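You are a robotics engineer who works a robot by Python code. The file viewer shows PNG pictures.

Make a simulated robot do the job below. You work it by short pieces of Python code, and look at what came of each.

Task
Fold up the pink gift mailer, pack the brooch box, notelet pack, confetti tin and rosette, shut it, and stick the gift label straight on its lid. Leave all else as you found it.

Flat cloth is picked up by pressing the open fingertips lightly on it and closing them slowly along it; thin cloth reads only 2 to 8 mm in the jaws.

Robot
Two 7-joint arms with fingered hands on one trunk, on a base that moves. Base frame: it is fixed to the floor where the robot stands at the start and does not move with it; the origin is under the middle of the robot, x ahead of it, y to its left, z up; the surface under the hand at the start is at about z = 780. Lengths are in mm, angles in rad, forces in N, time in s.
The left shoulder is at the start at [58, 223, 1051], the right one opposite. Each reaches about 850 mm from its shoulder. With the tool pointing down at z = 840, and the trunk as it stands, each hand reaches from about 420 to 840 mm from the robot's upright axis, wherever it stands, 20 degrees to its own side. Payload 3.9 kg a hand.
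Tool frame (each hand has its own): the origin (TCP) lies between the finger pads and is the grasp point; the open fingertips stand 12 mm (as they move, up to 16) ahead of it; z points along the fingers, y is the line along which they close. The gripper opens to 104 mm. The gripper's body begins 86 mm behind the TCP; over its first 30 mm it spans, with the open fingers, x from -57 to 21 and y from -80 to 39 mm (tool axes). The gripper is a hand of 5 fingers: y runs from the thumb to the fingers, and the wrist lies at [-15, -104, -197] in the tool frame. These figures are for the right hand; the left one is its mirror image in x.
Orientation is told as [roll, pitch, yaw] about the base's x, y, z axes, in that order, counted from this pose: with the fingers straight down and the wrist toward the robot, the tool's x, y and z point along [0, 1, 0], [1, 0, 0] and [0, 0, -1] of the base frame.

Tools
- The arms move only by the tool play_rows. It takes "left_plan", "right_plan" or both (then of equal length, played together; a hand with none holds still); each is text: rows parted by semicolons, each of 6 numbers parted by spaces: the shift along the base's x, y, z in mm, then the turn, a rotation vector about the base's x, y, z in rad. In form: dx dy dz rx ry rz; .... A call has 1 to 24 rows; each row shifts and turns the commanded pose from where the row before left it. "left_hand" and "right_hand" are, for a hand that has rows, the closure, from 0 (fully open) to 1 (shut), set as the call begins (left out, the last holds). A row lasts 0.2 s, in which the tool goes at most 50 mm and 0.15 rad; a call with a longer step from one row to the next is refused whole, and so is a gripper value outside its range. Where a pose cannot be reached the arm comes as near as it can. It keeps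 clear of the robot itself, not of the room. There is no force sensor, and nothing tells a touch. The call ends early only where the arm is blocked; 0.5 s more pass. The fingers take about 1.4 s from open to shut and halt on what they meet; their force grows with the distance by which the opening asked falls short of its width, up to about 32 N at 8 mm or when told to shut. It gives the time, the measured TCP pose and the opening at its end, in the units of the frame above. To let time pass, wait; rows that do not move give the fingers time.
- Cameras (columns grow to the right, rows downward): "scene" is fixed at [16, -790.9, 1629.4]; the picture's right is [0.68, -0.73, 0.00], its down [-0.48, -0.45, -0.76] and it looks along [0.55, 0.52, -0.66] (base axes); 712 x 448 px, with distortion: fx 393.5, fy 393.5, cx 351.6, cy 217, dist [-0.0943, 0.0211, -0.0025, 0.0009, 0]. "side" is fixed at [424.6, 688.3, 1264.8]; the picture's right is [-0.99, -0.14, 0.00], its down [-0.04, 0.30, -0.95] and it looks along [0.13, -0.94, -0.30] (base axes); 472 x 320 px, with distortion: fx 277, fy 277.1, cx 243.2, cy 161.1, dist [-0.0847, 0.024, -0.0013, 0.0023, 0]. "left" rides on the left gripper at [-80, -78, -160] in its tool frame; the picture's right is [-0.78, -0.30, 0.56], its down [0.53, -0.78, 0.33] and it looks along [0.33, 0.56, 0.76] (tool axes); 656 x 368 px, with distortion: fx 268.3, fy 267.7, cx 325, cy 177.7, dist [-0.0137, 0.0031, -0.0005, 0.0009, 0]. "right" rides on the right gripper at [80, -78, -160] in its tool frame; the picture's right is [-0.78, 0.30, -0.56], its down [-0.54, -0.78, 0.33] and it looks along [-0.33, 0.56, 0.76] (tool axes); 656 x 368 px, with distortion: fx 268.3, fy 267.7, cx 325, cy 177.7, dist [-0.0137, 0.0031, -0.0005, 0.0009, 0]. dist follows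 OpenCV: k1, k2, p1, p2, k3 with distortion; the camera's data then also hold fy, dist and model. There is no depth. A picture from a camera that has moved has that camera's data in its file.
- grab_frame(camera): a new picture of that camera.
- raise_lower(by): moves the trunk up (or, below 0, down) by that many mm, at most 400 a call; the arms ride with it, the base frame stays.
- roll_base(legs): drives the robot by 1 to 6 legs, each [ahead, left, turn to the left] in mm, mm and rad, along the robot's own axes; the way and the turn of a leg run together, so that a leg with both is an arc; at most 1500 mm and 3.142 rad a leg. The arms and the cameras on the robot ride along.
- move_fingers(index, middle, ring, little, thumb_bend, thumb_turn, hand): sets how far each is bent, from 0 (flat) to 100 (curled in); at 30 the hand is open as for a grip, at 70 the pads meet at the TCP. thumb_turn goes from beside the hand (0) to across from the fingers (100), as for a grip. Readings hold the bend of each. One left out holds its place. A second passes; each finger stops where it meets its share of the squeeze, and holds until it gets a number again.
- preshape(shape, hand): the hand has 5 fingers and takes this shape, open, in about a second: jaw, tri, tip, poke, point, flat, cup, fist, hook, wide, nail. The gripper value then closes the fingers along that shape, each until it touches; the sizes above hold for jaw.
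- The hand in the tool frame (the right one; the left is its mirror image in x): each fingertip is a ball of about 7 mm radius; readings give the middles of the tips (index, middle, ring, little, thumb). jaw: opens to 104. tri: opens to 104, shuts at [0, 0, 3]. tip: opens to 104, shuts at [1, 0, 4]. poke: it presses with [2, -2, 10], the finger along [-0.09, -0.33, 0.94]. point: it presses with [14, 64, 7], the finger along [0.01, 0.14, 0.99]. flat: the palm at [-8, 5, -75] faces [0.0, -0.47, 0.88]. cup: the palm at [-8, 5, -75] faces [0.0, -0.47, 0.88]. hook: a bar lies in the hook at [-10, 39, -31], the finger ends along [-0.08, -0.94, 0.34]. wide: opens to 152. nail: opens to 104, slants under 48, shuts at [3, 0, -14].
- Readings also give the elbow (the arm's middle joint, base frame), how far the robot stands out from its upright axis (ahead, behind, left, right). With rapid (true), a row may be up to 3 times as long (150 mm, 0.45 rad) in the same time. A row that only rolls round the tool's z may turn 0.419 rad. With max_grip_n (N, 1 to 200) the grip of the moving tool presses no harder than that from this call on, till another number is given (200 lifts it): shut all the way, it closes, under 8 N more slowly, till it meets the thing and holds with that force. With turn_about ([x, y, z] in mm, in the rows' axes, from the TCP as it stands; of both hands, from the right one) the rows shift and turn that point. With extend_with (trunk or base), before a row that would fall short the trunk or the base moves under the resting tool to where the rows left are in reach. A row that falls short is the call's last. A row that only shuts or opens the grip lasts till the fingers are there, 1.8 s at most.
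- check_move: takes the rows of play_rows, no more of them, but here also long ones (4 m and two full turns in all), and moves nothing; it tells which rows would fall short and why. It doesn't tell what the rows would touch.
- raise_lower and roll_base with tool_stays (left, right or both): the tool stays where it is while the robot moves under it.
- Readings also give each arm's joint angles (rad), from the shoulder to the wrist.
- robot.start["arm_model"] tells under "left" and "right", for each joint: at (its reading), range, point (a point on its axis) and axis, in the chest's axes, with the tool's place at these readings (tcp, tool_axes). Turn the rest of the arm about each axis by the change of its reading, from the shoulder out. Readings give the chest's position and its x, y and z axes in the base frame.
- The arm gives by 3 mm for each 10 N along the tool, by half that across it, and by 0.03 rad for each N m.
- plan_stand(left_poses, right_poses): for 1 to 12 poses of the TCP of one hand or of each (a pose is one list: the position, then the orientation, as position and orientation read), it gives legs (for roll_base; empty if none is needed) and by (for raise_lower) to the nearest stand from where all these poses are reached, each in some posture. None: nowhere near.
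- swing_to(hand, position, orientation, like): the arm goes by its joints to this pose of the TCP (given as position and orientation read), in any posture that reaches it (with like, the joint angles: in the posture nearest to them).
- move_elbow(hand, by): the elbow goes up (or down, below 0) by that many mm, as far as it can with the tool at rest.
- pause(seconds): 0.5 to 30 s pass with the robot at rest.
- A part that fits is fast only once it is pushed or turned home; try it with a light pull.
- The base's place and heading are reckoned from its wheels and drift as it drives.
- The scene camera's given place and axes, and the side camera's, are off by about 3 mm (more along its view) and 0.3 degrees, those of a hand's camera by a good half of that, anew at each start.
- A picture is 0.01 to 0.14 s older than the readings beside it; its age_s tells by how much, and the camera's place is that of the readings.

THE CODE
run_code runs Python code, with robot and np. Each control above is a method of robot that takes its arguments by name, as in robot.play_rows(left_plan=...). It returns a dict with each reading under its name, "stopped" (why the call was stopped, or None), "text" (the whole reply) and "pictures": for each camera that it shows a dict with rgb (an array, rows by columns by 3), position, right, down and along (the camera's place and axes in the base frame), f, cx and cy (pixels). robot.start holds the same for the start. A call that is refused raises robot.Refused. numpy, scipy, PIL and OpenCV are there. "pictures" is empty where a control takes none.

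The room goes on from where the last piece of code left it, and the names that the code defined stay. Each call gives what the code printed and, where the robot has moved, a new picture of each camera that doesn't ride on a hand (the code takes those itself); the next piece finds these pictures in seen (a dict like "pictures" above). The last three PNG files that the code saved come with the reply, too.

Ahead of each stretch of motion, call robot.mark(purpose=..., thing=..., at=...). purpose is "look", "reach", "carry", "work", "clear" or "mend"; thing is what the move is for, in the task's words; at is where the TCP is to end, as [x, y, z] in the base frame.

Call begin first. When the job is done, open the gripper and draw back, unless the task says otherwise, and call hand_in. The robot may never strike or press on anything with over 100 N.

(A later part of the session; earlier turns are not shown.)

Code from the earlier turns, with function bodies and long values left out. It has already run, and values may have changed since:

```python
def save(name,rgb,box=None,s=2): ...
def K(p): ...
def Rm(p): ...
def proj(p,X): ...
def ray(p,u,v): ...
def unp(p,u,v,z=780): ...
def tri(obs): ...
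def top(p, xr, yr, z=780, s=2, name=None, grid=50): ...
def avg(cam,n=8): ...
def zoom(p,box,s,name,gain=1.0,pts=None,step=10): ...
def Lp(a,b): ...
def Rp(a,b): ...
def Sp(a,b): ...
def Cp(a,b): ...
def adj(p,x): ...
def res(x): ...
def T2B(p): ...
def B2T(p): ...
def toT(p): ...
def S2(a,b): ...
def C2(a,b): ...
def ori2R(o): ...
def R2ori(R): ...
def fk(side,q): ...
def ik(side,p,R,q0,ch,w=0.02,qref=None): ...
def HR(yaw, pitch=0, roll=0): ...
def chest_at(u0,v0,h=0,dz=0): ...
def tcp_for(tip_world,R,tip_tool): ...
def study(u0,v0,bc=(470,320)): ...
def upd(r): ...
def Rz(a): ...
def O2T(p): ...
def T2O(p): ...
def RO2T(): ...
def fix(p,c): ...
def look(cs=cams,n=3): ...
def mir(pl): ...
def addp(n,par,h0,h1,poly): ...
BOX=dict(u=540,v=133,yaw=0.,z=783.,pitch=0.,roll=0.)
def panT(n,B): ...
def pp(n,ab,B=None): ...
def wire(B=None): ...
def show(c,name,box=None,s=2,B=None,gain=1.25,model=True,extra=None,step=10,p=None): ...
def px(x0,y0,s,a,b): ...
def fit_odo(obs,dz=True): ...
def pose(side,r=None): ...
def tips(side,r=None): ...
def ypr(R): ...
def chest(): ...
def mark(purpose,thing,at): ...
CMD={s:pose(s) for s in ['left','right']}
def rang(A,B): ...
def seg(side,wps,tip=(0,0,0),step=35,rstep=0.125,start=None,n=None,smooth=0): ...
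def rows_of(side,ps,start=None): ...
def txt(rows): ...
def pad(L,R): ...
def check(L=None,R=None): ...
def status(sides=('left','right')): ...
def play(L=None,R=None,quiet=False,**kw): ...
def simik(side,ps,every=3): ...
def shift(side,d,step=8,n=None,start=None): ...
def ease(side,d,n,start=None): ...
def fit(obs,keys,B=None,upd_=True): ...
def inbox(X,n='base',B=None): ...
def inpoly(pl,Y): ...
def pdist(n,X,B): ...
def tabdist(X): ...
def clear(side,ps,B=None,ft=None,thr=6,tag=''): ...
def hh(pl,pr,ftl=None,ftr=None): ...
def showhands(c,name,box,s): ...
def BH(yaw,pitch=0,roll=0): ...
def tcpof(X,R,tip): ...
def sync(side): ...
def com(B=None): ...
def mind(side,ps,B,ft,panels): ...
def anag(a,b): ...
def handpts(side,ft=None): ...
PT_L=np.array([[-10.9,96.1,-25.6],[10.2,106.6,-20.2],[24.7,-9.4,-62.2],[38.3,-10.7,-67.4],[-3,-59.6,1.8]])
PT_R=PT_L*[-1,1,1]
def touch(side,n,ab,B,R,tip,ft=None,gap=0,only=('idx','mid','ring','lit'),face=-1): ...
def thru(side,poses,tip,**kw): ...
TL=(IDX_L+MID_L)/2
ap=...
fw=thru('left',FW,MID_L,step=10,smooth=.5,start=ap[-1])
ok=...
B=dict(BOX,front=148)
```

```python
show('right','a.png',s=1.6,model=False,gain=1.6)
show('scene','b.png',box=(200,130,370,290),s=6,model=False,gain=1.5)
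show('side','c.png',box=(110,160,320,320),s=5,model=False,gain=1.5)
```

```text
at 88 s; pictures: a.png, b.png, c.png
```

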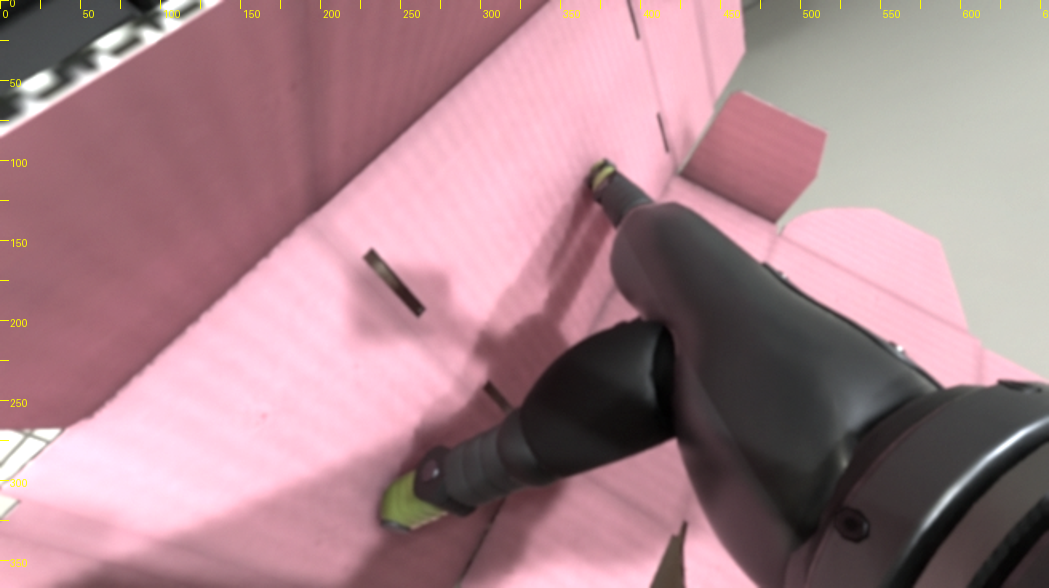

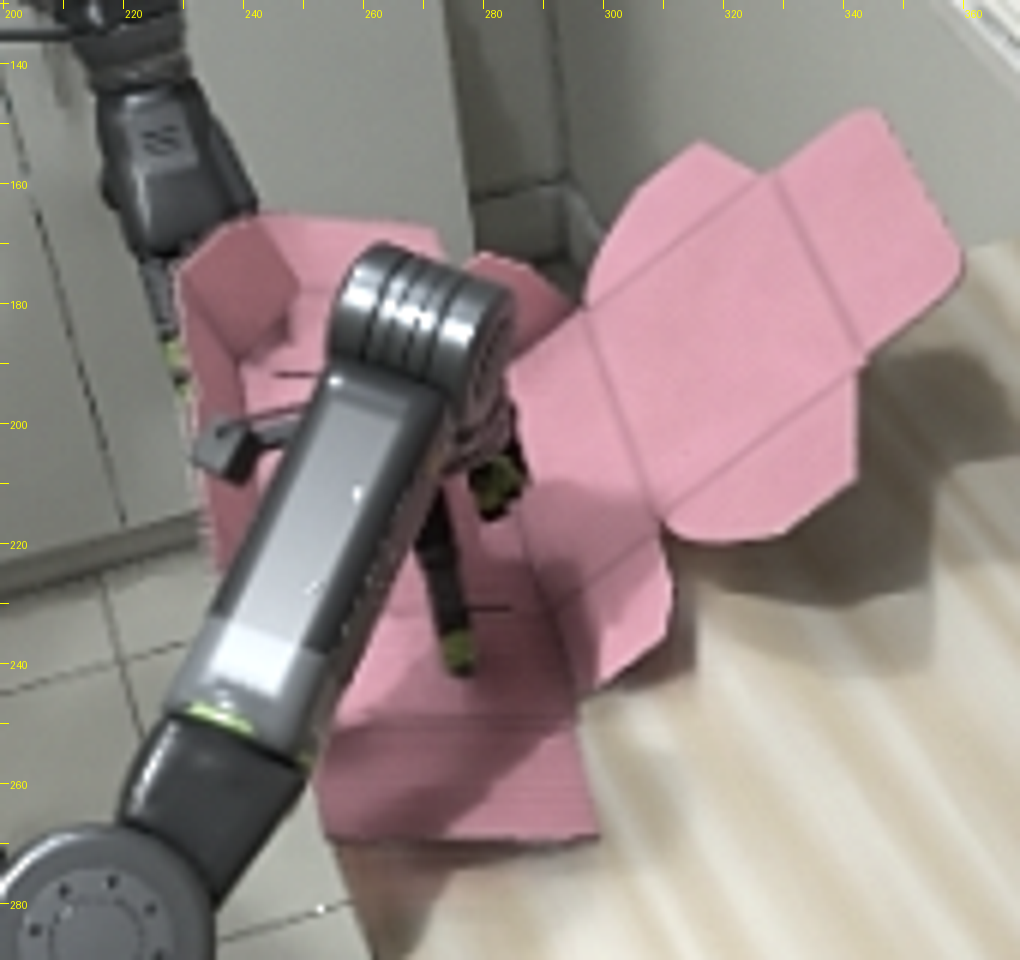

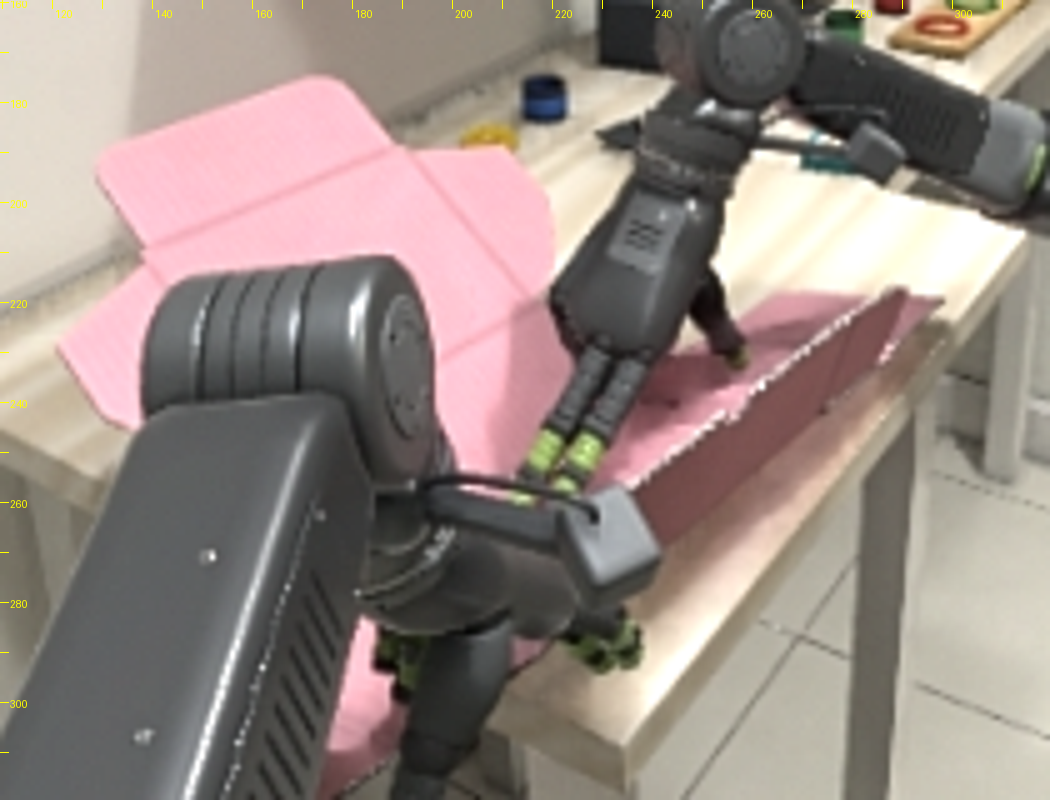

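```python
sc=lambda a,b:px(200,130,6,a,b); rc=lambda a,b:px(0,0,1.6,a,b); sd=lambda a,b:px(110,160,5,a,b)
obs=[('scene',sc(598,836),'inR',(66,-269)),('scene',sc(328,838),'inR',(-66,-269)),
('scene',sc(775,175),'lid',(288,94)),('scene',sc(864,358),'lid',(288,-94)),('scene',sc(586,305),'back',(149,100)),('scene',sc(662,520),'back',(149,-102)),
('scene',sc(438,232),'inL',(66,269)),('scene',sc(275,375),'base',(-49,102)),('scene',sc(177,272),'front',(-149.5,105.5)),('scene',sc(240,360),'base',(-71.3,105.5)),
('scene',sc(232,217),'earFL',(-132,172.5)),
('right',rc(368,253),'base',(-49,-102)),('right',rc(422,312),'base',(-26,-102)),('right',rc(487,386),'base',(26,-102)),('right',rc(659,113),'base',(26,102)),('right',rc(668,152),'base',(49,102)),('right',rc(637,40),'base',(-26,102)),('right',rc(776,222),'back',(148,104)),
('side',sd(905,290),'earFR',(-132,-172.5)),('side',sd(944,299),'inR',(-66,-269))]
Bprev=dict(BOX)
BOX.update(pitch=22,z=810,front=70,earFL=50)
fit(obs,['u','v','z','yaw','pitch','roll','front','back','earFL','lid'])
show('right','a.png',s=1.6,gain=1.4)
show('scene','b.png',box=(200,130,370,290),s=6,gain=1.5)
show('left','c.png',s=1.5,gain=1.5)
print([inbox(t).round(0) for t in tips('left')],[inbox(t).round(0) for t in tips('right')])
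clear('left',pose('left'),ft=PT_L,thr=10);clear('right',pose('right'),ft=PT_R,thr=10)
```

```text
{'u': 462.4, 'v': 305.6, 'z': 801.9, 'yaw': -6.8, 'pitch': 16.8, 'roll': -0.1, 'front': 57.8, 'back': 52.5, 'earFL': 25.8, 'lid': -2.7} res [0.4, 0.4, -0.7, 0.7, -0.5, -0.1, -0.1, 0.6, -0.6, 1.1, -0.9, 1.0, -0.5, 1.4, 0.9, 0.6, 0.2, -0.2, 0.1, 2.2, 0.0, 0.0, 6.3, 4.7, -1.4, -3.2, 2.3, -0.3, -0.1, 3.5, -0.5, -1.7, -0.2, -2.1, 1.4, 1.8, 1.0, -0.7, 0.9, 0.2]
[array([-101.,   88.,   -8.]), array([-83.,  84., -13.]), array([-99., 186.,  56.]), array([-87., 188.,  64.]), array([-121.,  244.,   -3.])] [array([ 8., 17.,  8.]), array([35., 21.,  5.]), array([ 27., -82.,  69.]), array([ 36., -81.,  79.]), array([  20., -153.,    9.])]
 | base:midD -0o; front:midD -3o; earFL:palm -12i; outL:midD 7i
 | base:idxTIP -7i; outR:thumbTIP 3i; TABLE:midTIP 9
at 88 s; pictures: a.png, b.png, c.png
```

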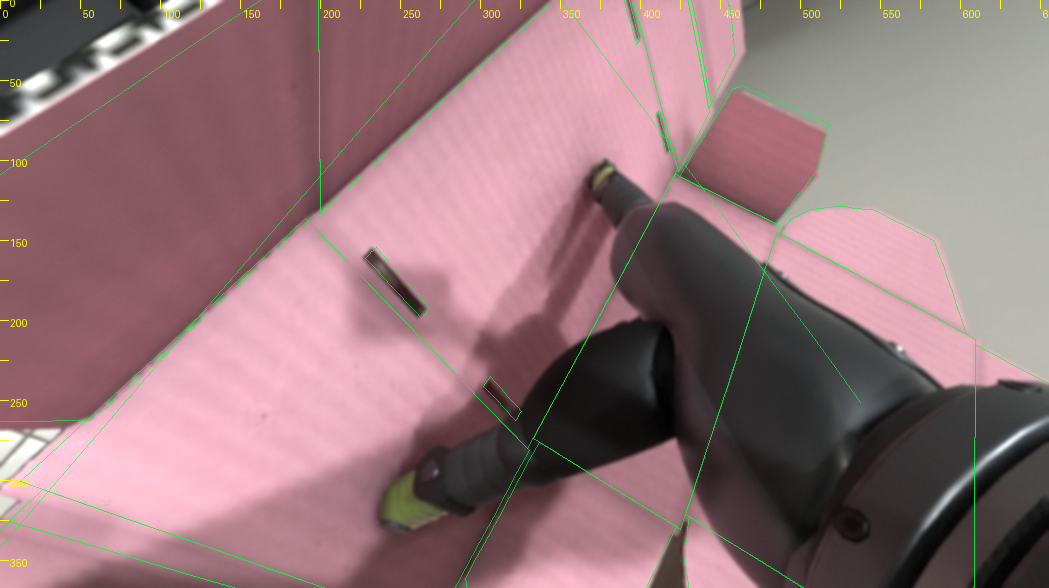

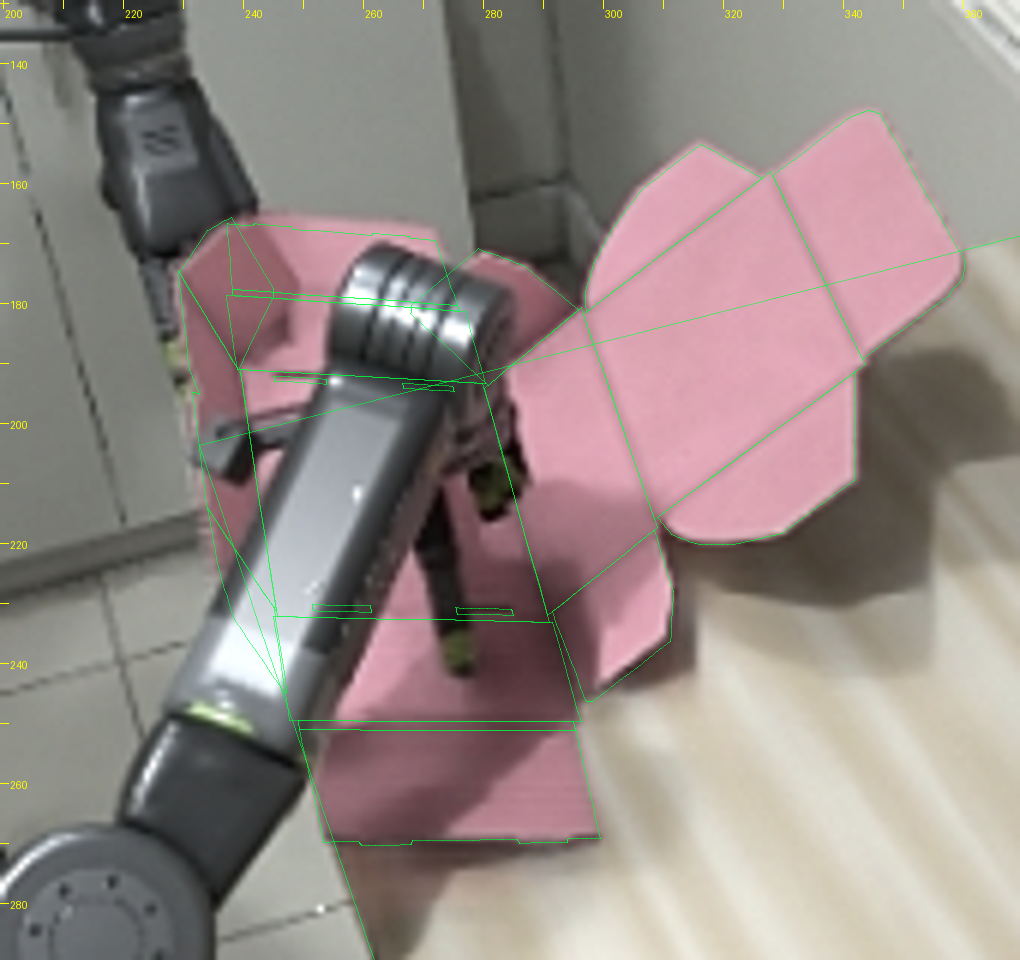

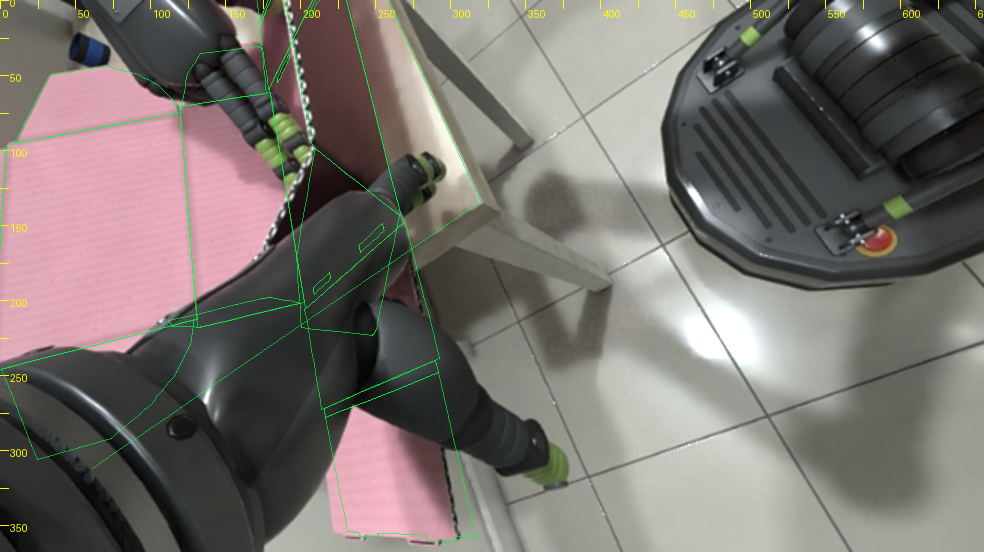

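```python
Bt=dict(BOX); e=pp('base',(71.3,0))
Bf=dict(BOX,pitch=0,roll=0,z=783.,earFL=35)
Bf['u']=e[0]-71.3*np.cos(np.radians(Bf['yaw'])); Bf['v']=e[1]-71.3*np.sin(np.radians(Bf['yaw']))
print(e,Bf['u'],Bf['v'])
print('R cmd tips',[inbox(CMD['right'][0]+CMD['right'][1]@t,B=Bf).round(0) for t in PT_R])
for th,yw,pt in [(50,-78,10),(50,-78,0),(50,-82,-5),(70,-80,0),(90,-82,-4),(110,-84,-8),(130,-86,-12),(148,-88,-14)]:
    B=dict(Bf,front=th,earFL=30 if th<100 else 0)
    ps=touch('left','front',(-71.3-60,88),B,BH(yw,pt),TL,PT_L)
    clear('left',ps,B,PT_L,thr=8,tag=f'{th} {yw} {pt} {ps[0].round(0)} tip {inbox(ps[0]+ps[1]@TL,B=Bf).round(0)}')
    print('    R',mind('right',(CMD['right'][0]+[0,0,11],CMD['right'][1]),B,PT_R,['front','earFR']))
print(CMD['left'][0])
```

```text
[530.1767277  297.51811452 781.29203288] 459.378286975783 305.96031746342635
R cmd tips [array([-5.,  7., -5.]), array([ 15.,  20., -10.]), array([ 42., -78.,  62.]), array([ 55., -75.,  69.]), array([  34., -146.,   10.])]
50 -78 10 [339. 503. 777.] tip [-124.   88.   34.] | front:midD 0o; earFL:midD 0o
    R {'front': 59, 'earFR': 94}
50 -78 0 [336. 509. 793.] tip [-126.   88.   33.] | front:midD 0o; earFL:midD 0o
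    R {'front': 59, 'earFR': 94}
50 -82 -5 [341. 511. 800.] tip [-127.   88.   31.] | front:midD 0o; earFL:midD 0o
    R {'front': 59, 'earFR': 94}
70 -80 0 [355. 508. 810.] tip [-110.   88.   50.] | front:midD 0o; earFL:midD 0o
    R {'front': 59, 'earFR': 89}
90 -82 -4 [378. 507. 827.] tip [-90.  88.  60.] | front:midTIP 0o; earFL:midD 2o
    R {'front': 57, 'earFR': 66}
110 -84 -8 [403. 505. 837.] tip [-69.  88.  63.] | front:midTIP 0o; earFL:midD 6o
    R {'front': 32, 'earFR': 42}
130 -86 -12 [428. 503. 840.] tip [-47.  88.  58.] | front:midTIP 0o
    R {'front': 8, 'earFR': 26}
148 -88 -14 [450. 500. 832.] tip [-29.  88.  46.] | front:midTIP 0o
    R {'front': -8, 'earFR': 20}
[386.61543184 499.80845216 823.96710363]
at 88 s; pictures: none, as the robot has not moved
```

```python
B=dict(Bf,front=50,earFL=30)
ps=touch('left','front',(-71.3-62,86),B,BH(-79,-4),TL,PT_L)
mark('mend','front wall of the pink gift mailer',ps[0])
L=thru('left',[ps],TL,step=11)
print(len(L))
play(L=L)
BOX.update(Bf,front=55)
look()
show('right','a.png',s=1.6,gain=1.4)
show('scene','b.png',box=(200,120,370,290),s=6,gain=1.5)
show('left','c.png',s=1.5,gain=1.5)
```

```text
5
left tcp [336.8 509.7 802. ] [-86.1  -4.1   0.2] err [1.9 0.7 1.7] [ 0.1 -0.2 -0.3] q [ 1.18  1.11 -1.09  2.19  1.64 -1.18 -0.52] gap 143.4 bend [1.0, 0.0, 100.0, 100.0, 30.0, 95.0]
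   tips [[331.0, 411.9, 819.8], [348.3, 401.4, 815.8], [360.9, 516.2, 864.8], [375.3, 517.0, 869.6], [329.0, 569.2, 804.2]]
right tcp [477.5 215.6 785.9] [ 92.4 -12.8  -7.5] err [2.  0.5 5.8] [ 2.2 -0.4 -1. ] q [ 1.07  0.49 -0.75  1.68  1.21 -1.64 -0.81] gap 146.0 bend [0.0, 0.0, 100.0, 100.0, 30.0, 74.0]
   tips [[451.9, 314.3, 787.3], [472.9, 330.9, 788.6], [492.8, 222.4, 850.7], [504.4, 223.1, 857.4], [433.9, 155.0, 800.2]]
at 91 s; pictures: scene, side, a.png, b.png, c.png
```

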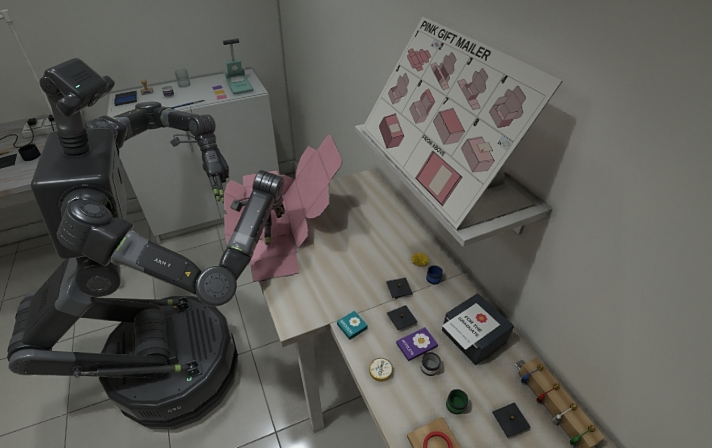

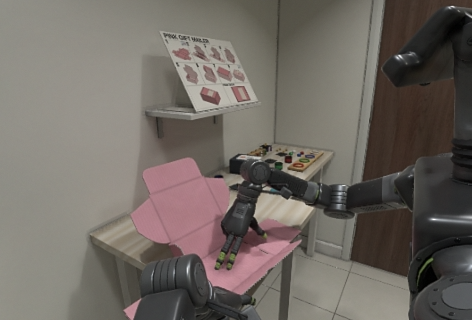

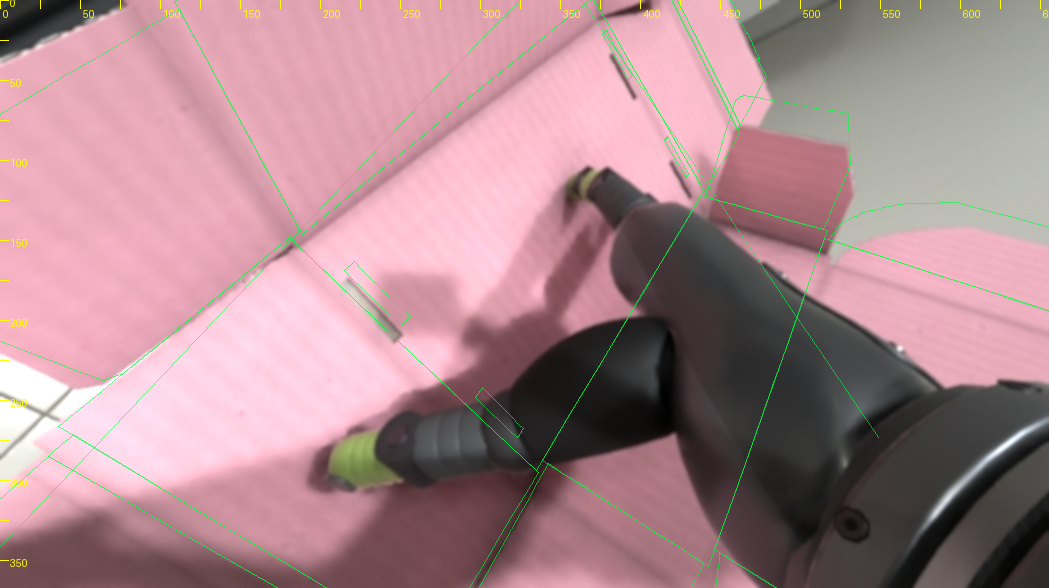

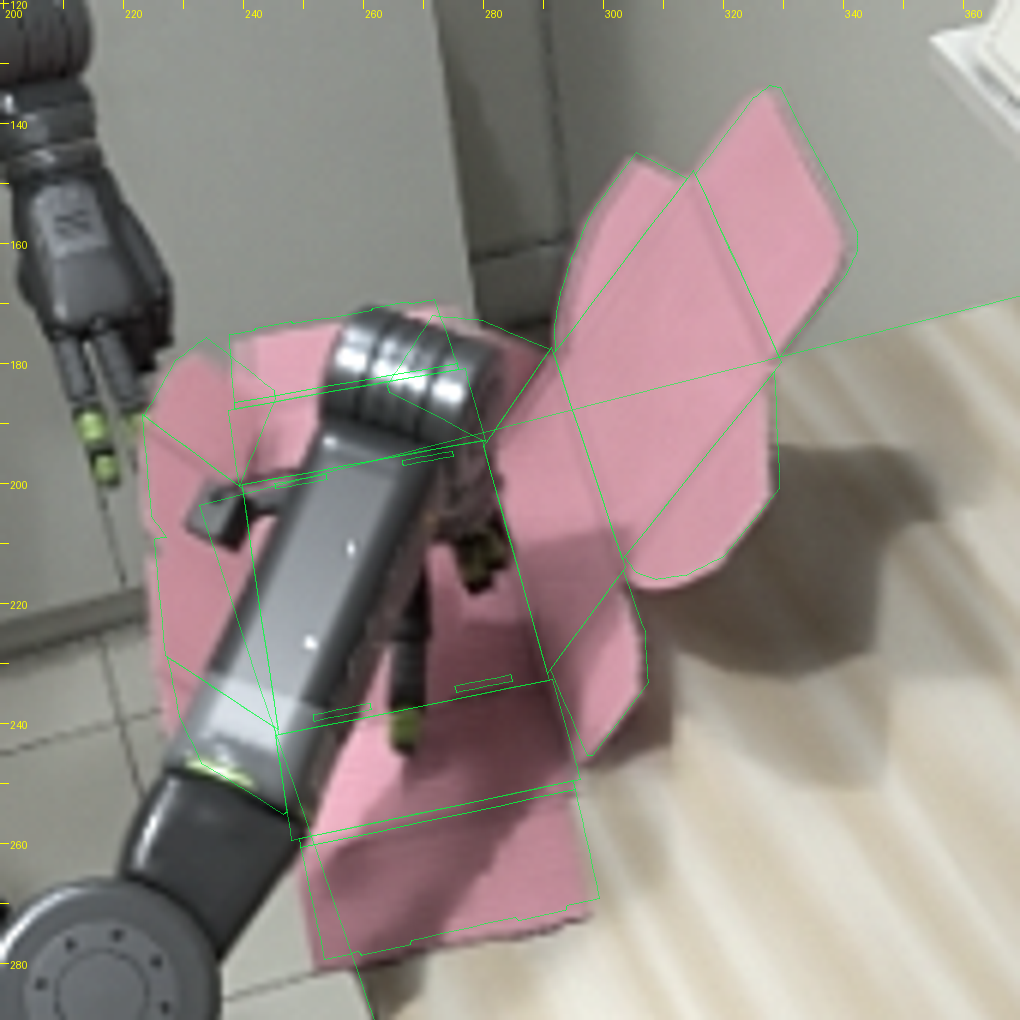

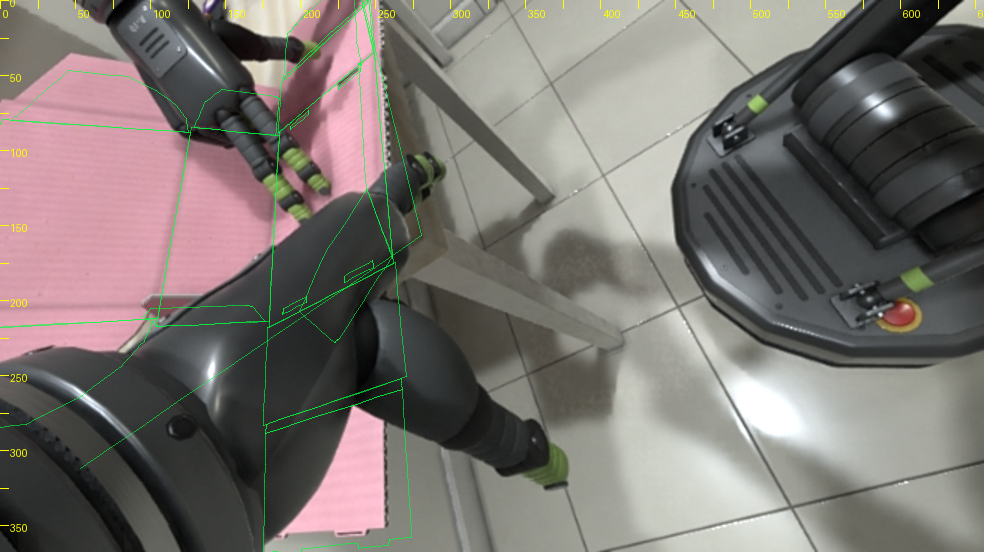

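```python
sc=lambda a,b:px(200,120,6,a,b)
obs=[('scene',sc(592,913),'inR',(66,-269)),('scene',sc(316,970),'inR',(-66,-269)),
('scene',sc(688,175),'lid',(288,94)),('scene',sc(773,362),'lid',(288,-94)),('scene',sc(552,352),'back',(149,100)),('scene',sc(620,565),'back',(149,-102)),
('scene',sc(141,415),'front',(-149.5,105.5)),('scene',sc(232,338),'inL',(-66,269)),
('right',rc(346,282),'base',(-49,-102)),('right',rc(398,339),'base',(-26,-102)),('right',rc(671,162),'base',(26,102)),('right',rc(691,196),'base',(49,102)),('right',rc(635,98),'base',(-26,102)),('right',rc(611,55),'base',(-49,102)),('right',rc(828,253),'back',(148,104)),
('right',rc(34,443),'outR',(-73,-187)),('right',rc(128,5),'front',(-149.5,-105.5)),('right',rc(846,148),'earBL',(131,172.5))]
fit(obs,['u','v','yaw','front','back','lid','earBL'])
show('right','a.png',s=1.6,gain=1.4)
show('scene','b.png',box=(200,120,370,290),s=6,gain=1.5)
show('side','c.png',box=(110,150,320,320),s=5,gain=1.5)
print([inbox(t).round(0) for t in tips('left')],[inbox(t).round(0) for t in tips('right')])
```

```text
{'u': 464.6, 'v': 296.7, 'yaw': -8.8, 'front': 45.9, 'back': 54.1, 'lid': 1.4, 'earBL': 89.4} res [0.9, 0.6, 0.6, 0.1, 1.1, -0.4, -0.8, 0.3, 3.1, 1.1, 1.8, 2.2, 0.9, 2.5, 3.8, -0.3, 1.5, 5.6, -4.3, -2.8, -0.6, 0.9, -3.1, -2.5, -2.9, -3.3, -0.0, 2.1, -0.2, 0.4, 0.3, 1.0, 0.6, -2.2, -1.2, -0.3]
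[array([-150.,   93.,   37.]), array([-131.,   86.,   33.]), array([-136.,  201.,   82.]), array([-122.,  204.,   87.]), array([-176.,  249.,   21.])] [array([-15.,  15.,   4.]), array([ 3., 35.,  6.]), array([ 39., -69.,  68.]), array([ 51., -67.,  74.]), array([  -9., -145.,   17.])]
at 91 s; pictures: a.png, b.png, c.png
```

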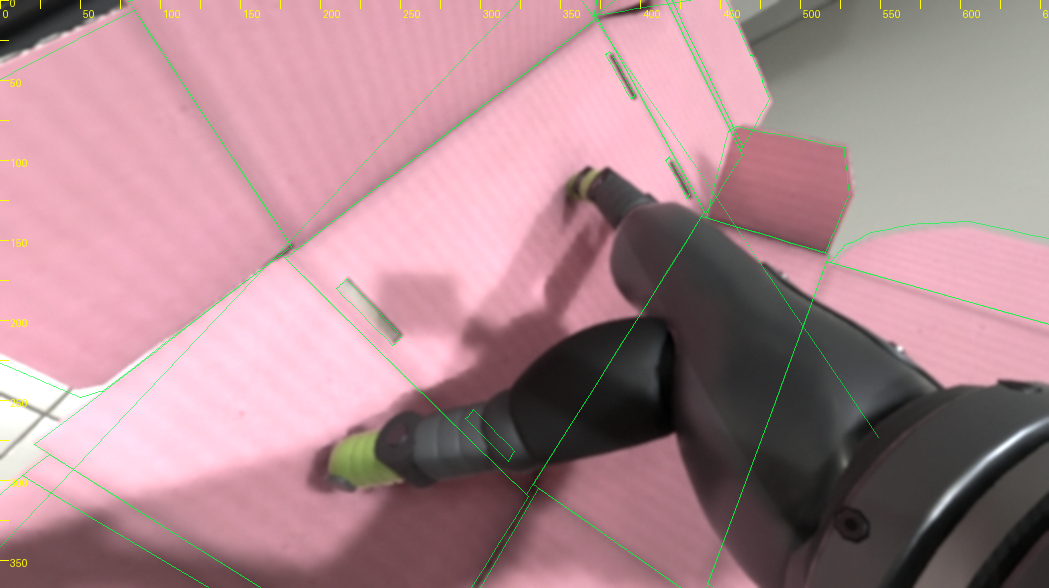

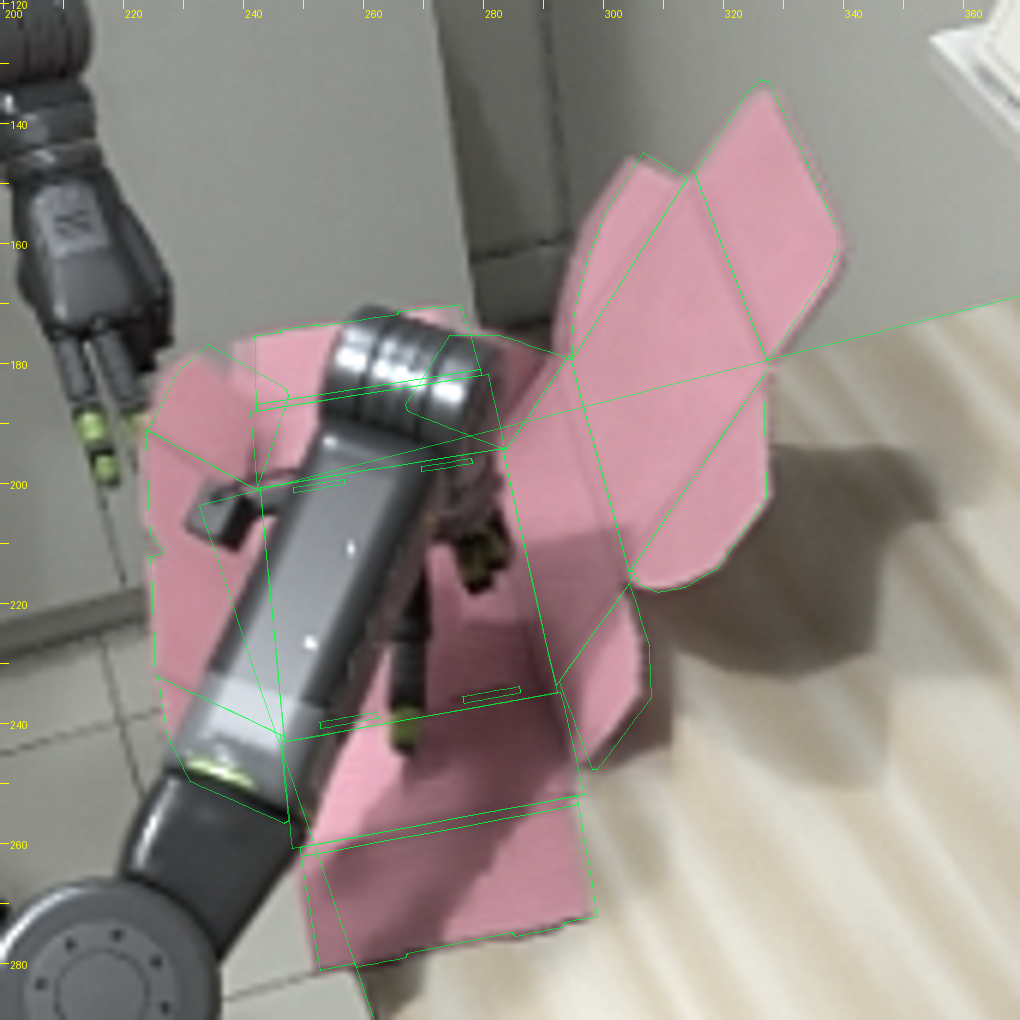

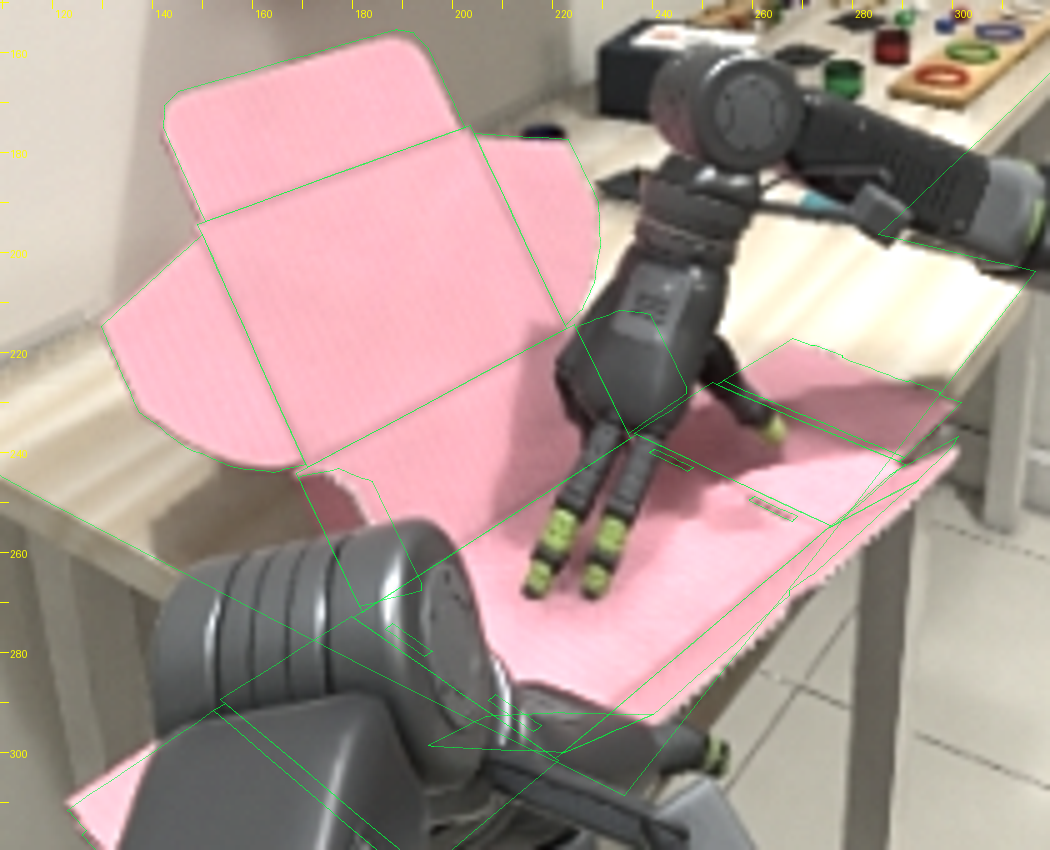

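```python
sd=lambda a,b:px(110,150,5,a,b)
obs2=[o for o in obs if o[0]=='scene']+[('side',sd(200,222),'lid',(288,94)),('side',sd(470,127),'lid',(288,-94)),('side',sd(302,465),'back',(149,100)),('side',sd(573,328),'back',(149,-102)),('side',sd(793,338),'inR',(66,-269)),('side',sd(67,803),'inL',(66,269)),('side',sd(103,325),'dustL',(257,166)),('side',sd(567,139),'dustR',(257,-166)),('side',sd(958,452),'earFR',(-132,-172.5))]
fit(obs2,['u','v','yaw','front','back','lid'],upd_=False)
fit([o for o in obs if o[0]=='right'],['u','v','yaw','front','back','earBL'],upd_=False)
fit([o for o in obs if o[0]=='right'],['u','v','yaw','z','pitch','roll','front','back','earBL'],upd_=False)
for i in range(4):
    r=upd(robot.grab_frame(camera='right')); print(pose('right')[0].round(1),tips('right').round(0).tolist())
```

```text
{'u': 464.2, 'v': 298.5, 'yaw': -8.9, 'front': 44.1, 'back': 58.4, 'lid': -5.2} res [0.5, 0.2, 0.2, -0.4, 0.7, -0.6, -1.4, 0.0, 1.4, 0.3, -0.2, 1.4, 0.3, 2.6, 3.7, -0.6, 0.3, 0.4, -0.7, 0.1, 0.8, 1.0, 0.8, -0.7, -0.1, 0.4, -0.6, 1.9, -0.6, 0.4, 0.5, 0.2, 0.6, -2.1]
{'u': 465.1, 'v': 296.3, 'yaw': -8.9, 'front': 45.5, 'back': 54.0, 'earBL': 88.1} res [1.6, 6.2, -4.2, -2.2, -0.4, 1.6, -2.9, -1.7, -2.7, -2.6, 0.3, 2.9, -0.1, 1.3, 0.3, 1.4, 0.5, -1.7, -0.5, -0.2]
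{'u': 464.4, 'v': 296.5, 'yaw': -8.9, 'z': 783.4, 'pitch': 0.3, 'roll': 0.6, 'front': 46.7, 'back': 54.5, 'earBL': 89.6} res [0.8, 5.6, -5.1, -2.8, 0.4, 0.6, -2.2, -2.7, -1.8, -4.0, 1.2, 1.2, 0.9, 0.7, 0.1, 0.2, 0.1, -0.2, -0.1, -0.0]
Traceback (most recent call last):
  File "code60", line 8, in <module>
    r=upd(robot.grab_frame(camera='right')); print(pose('right')[0].round(1),tips('right').round(0).tolist())
                                                   ~~~~^^^^^^^^^
  File "code12", line 16, in pose
    r=r or S['last']; return O2T(r[side+'_position']), RO2T()@ori2R(r[side+'_orientation'])
                                 ~^^^^^^^^^^^^^^^^^^
KeyError: 'right_position'
at 91 s; pictures: none, as the robot has not moved
```

```python
BOX.update(u=464.6,v=297.5,yaw=-8.9,front=45,back=56,lid=-2.5,earBL=86,earFL=20)
mark('mend','floor of the pink gift mailer',CMD['right'][0])
upd(robot.move_fingers(thumb_bend=28,thumb_turn=100,hand='right')); status()
pR,RR=CMD['right']; tipR=pR+RR@PT_R[1]
print(inbox(tipR),ypr(RR))
for rl in (-7,-14,-21):
    R=HR(91,-15,rl); p=tcpof(tipR+[0,0,15],R,PT_R[1])
    print(rl,[inbox(p[0]+R@t).round(0) for t in PT_R])
    for th in (135,148): print('  ',th,mind('right',p,dict(BOX,front=th),PT_R,['front','earFR','back','lid','earBR','dustR','outR']))
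```

```text
left tcp [335.7 510.5 799.6] [-85.9  -4.2   0.1] err [ 0.8  1.5 -0.7] [ 0.2 -0.  -0.1] q [ 1.18  1.11 -1.09  2.19  1.64 -1.18 -0.52] gap 143.6 bend [0.0, 0.0, 100.0, 100.0, 30.0, 95.0]
   tips [[330.3, 412.7, 817.3], [342.6, 396.9, 818.9], [359.9, 517.1, 862.3], [374.4, 517.9, 867.1], [327.7, 570.0, 801.9]]
right tcp [476.3 219.7 789.8] [ 92.8 -12.3  -7.8] err [0.7 4.5 9.7] [ 2.8 -0.7 -0.5] q [ 1.07  0.49 -0.74  1.68  1.22 -1.64 -0.82] gap 144.7 bend [0.0, 0.0, 100.0, 100.0, 22.0, 97.0]
   tips [[457.7, 317.9, 791.1], [477.9, 328.9, 787.9], [491.2, 225.9, 854.8], [502.7, 226.7, 861.5], [479.4, 159.1, 802.1]]
[ 7.70972302 27.90188849 -9.93780749] [ 93.5 -15.   -7. ]
-7 [array([-12.,  15.,  10.]), array([ 8., 28.,  5.]), array([ 34., -70.,  77.]), array([ 47., -67.,  84.]), array([  26., -138.,   25.])]
   135 {'front': -4, 'earFR': 16, 'back': 41, 'lid': 53, 'earBR': 47, 'dustR': 61, 'outR': 16}
   148 {'front': -16, 'earFR': 15, 'back': 41, 'lid': 53, 'earBR': 47, 'dustR': 61, 'outR': 16}
-14 [array([-12.,  14.,   8.]), array([ 8., 28.,  5.]), array([ 29., -71.,  78.]), array([ 40., -68.,  86.]), array([  29., -138.,   24.])]
   135 {'front': -9, 'earFR': 13, 'back': 43, 'lid': 60, 'earBR': 44, 'dustR': 64, 'outR': 15}
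   148 {'front': -29, 'earFR': 14, 'back': 43, 'lid': 60, 'earBR': 44, 'dustR': 64, 'outR': 15}
-21 [array([-12.,  14.,   5.]), array([ 8., 28.,  5.]), array([ 24., -71.,  78.]), array([ 34., -68.,  88.]), array([  32., -137.,   24.])]
   135 {'front': -10, 'earFR': 10, 'back': 45, 'lid': 64, 'earBR': 41, 'dustR': 68, 'outR': 14}
   148 {'front': -35, 'earFR': -181, 'back': 45, 'lid': 64, 'earBR': 41, 'dustR': 68, 'outR': 14}
at 92 s; pictures: scene, side
```

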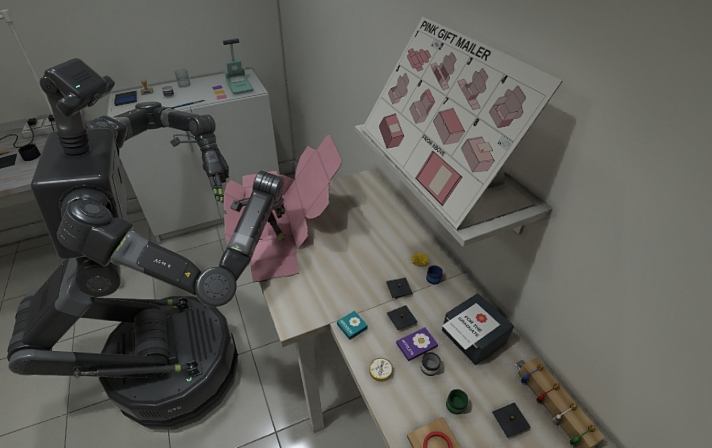

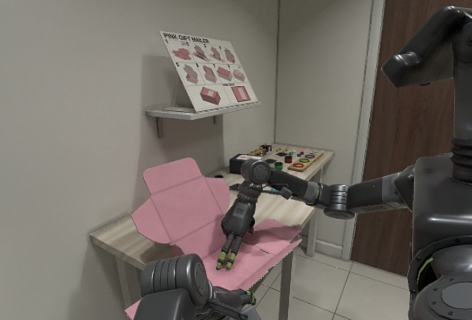

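```python
for yw,rl in ((91,0),(91,8),(91,16),(96,8),(96,16)):
    R=HR(yw,-15,rl); p=tcpof(tipR+[0,0,15],R,PT_R[1])
    print(yw,rl,[inbox(p[0]+R@t).round(0) for t in PT_R])
    for th in (135,148): print('  ',th,mind('right',p,dict(BOX,front=th),PT_R,['front','earFR','back','lid','earBR','dustR','outR']))
Rlean=tcpof(tipR+[0,0,15],HR(93,-15,10),PT_R[1])
for th,yw,pt in [(45,-66,0),(70,-66,0),(90,-68,-2),(110,-72,-5),(130,-76,-8),(148,-80,-10)]:
    B=dict(BOX,front=th,earFL=20 if th<100 else 0)
    ps=touch('left','front',(-71.3-62,52),B,BH(yw,pt),TL,PT_L)
    clear('left',ps,B,PT_L,thr=12,tag=f'{th} {yw} {pt} {ps[0].round(0)} tips {[inbox(ps[0]+ps[1]@t,"front",B).round(0).tolist() for t in PT_L[:2]]} {hh(ps,Rlean,PT_L,PT_R)}')
```

```text
91 0 [array([-12.,  16.,  13.]), array([ 8., 28.,  5.]), array([ 39., -69.,  76.]), array([ 53., -67.,  81.]), array([  23., -138.,   27.])]
   135 {'front': -1, 'earFR': 19, 'back': 39, 'lid': 45, 'earBR': 46, 'dustR': 58, 'outR': 18}
   148 {'front': -10, 'earFR': 16, 'back': 39, 'lid': 45, 'earBR': 46, 'dustR': 58, 'outR': 18}
91 8 [array([-11.,  17.,  16.]), array([ 8., 28.,  5.]), array([ 45., -69.,  73.]), array([ 59., -67.,  77.]), array([  20., -138.,   29.])]
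   135 {'front': 3, 'earFR': 23, 'back': 33, 'lid': 37, 'earBR': 42, 'dustR': 50, 'outR': 20}
   148 {'front': -9, 'earFR': 17, 'back': 33, 'lid': 37, 'earBR': 42, 'dustR': 50, 'outR': 20}
91 16 [array([-10.,  17.,  18.]), array([ 8., 28.,  5.]), array([ 50., -69.,  70.]), array([ 65., -67.,  72.]), array([  18., -138.,   31.])]
   135 {'front': 7, 'earFR': 25, 'back': 24, 'lid': 30, 'earBR': 38, 'dustR': 39, 'outR': 22}
   148 {'front': -5, 'earFR': 16, 'back': 24, 'lid': 30, 'earBR': 38, 'dustR': 39, 'outR': 22}
96 8 [array([-10.,  15.,  16.]), array([ 8., 28.,  5.]), array([ 53., -65.,  73.]), array([ 67., -62.,  77.]), array([  35., -136.,   29.])]
   135 {'front': 7, 'earFR': 36, 'back': 27, 'lid': 32, 'earBR': 39, 'dustR': 45, 'outR': 20}
   148 {'front': -7, 'earFR': 30, 'back': 27, 'lid': 32, 'earBR': 39, 'dustR': 45, 'outR': 20}
96 16 [array([-9., 16., 18.]), array([ 8., 28.,  5.]), array([ 59., -65.,  70.]), array([ 73., -62.,  72.]), array([  32., -136.,   31.])]
   135 {'front': 11, 'earFR': 39, 'back': 20, 'lid': 24, 'earBR': 35, 'dustR': 34, 'outR': 22}
   148 {'front': -3, 'earFR': 30, 'back': 20, 'lid': 24, 'earBR': 35, 'dustR': 34, 'outR': 22}
45 -66 0 [319. 467. 789.] tips [[-144.0, 53.0, -27.0], [-123.0, 51.0, -14.0]] midTIP-idxTIP 100 | front:midP 0o; earFL:palm 4i
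70 -66 0 [338. 464. 812.] tips [[-140.0, 53.0, -28.0], [-127.0, 51.0, -8.0]] midTIP-idxTIP 86 | front:midTIP 0o
90 -68 -2 [360. 463. 826.] tips [[-136.0, 53.0, -32.0], [-130.0, 51.0, -8.0]] midTIP-idxTIP 75 | front:midTIP 0o
110 -72 -5 [389. 461. 834.] tips [[-132.0, 53.0, -32.0], [-134.0, 51.0, -8.0]] midTIP-idxD 60 | front:midTIP 0o
130 -76 -8 [418. 459. 834.] tips [[-129.0, 54.0, -30.0], [-138.0, 50.0, -8.0]] midTIP-idxD 44 | front:midTIP 0o
148 -80 -10 [444. 457. 825.] tips [[-126.0, 55.0, -26.0], [-141.0, 49.0, -8.0]] midTIP-idxTIP 29 | front:midTIP 0o
at 92 s; pictures: none, as the robot has not moved
```

```python
FW=[]
for th,yw,pt,b,g in [(46,-72,4,62,2),(58,-68,2,46,0),(72,-67,0,42,0),(90,-68,-2,42,0),(110,-72,-5,42,0),(130,-76,-8,44,0),(141,-78,-9,46,0),(149,-80,-10,46,0)]:
    B=dict(BOX,front=th,earFL=20 if th<100 else 0)
    r_=62 if th<120 else 59
    FW.append(touch('left','front',(-71.3-r_,b),B,BH(yw,pt),TL,PT_L,gap=g))
L=thru('left',FW,TL,step=10.5,smooth=.5); n=len(L)
i0=int(n*.5)
R=[CMD['right']]*i0+seg('right',[(tipR+[0,0,1.5],HR(95,-15,14))],PT_R[1],n=n-i0-1,rstep=.1)
print(n,len(R))
for i in range(n): print(i,inbox(L[i][0]+L[i][1]@PT_L[1]).round(0),end=';')
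t=check(L=L,R=R)
if 'every row is in reach' in t and 'short' not in t:
    mark('work','front wall of the pink gift mailer',L[-1][0])
    play(L=L,R=R)
look()
B=dict(BOX,front=146,earFL=0)
show('scene','a.png',box=(200,120,370,290),s=6,gain=1.5,B=B)
show('side','b.png',box=(110,150,320,320),s=5,gain=1.5,B=B)
show('right','c.png',s=1.5,B=B)
```

```text
15 14
0 [-124.   77.   28.];1 [-122.   67.   27.];2 [-118.   58.   28.];3 [-113.   52.   34.];4 [-108.   46.   40.];5 [-101.   43.   46.];6 [-93.  41.  52.];7 [-84.  41.  57.];8 [-74.  41.  60.];9 [-64.  41.  61.];10 [-54.  41.  61.];11 [-44.  41.  57.];12 [-35.  42.  53.];13 [-26.  43.  48.];14 [-18.  43.  41.];every row is in reach
left fingertips at the last pose, as now bent (base frame): [[539.0, 160.0, 831.0], [559.0, 148.0, 820.0], [609.0, 238.0, 885.0], [622.0, 232.0, 890.0], [604.0, 304.0, 831.0]]
right fingertips at the last pose, as now bent (base frame): [[548.0, 116.0, 788.0], [571.0, 117.0, 776.0], [560.0, 13.0, 842.0], [572.0, 9.0, 845.0], [504.0, -38.0, 802.0]]
left tcp [442.2 450.5 825.9] [-89.2  -9.3   0. ] err [ 1.2 -0.8  2.9] [-0.7 -0.  -0.3] q [ 1.4   0.7  -1.15  1.76  1.61 -1.4  -0.56] gap 143.5 bend [0.0, 0.0, 100.0, 100.0, 30.0, 95.0]
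   tips [[430.2, 351.7, 834.2], [456.0, 339.7, 831.1], [466.9, 450.1, 888.8], [481.4, 449.6, 893.5], [437.6, 509.9, 833.5]]
right tcp [472.2 218.6 793.2] [ 94.5 -12.   13.1] err [1.1 3.1 7.6] [ 3.  -0.7 -0.3] q [ 1.23  0.41 -0.84  1.35  1.45 -1.78 -0.76] gap 145.4 bend [0.0, 0.0, 100.0, 100.0, 22.0, 97.0]
   tips [[458.0, 317.1, 798.6], [477.9, 327.7, 787.5], [509.2, 224.8, 848.7], [522.4, 225.1, 851.0], [476.7, 158.1, 805.2]]
at 96 s; pictures: scene, side, a.png, b.png, c.png
```

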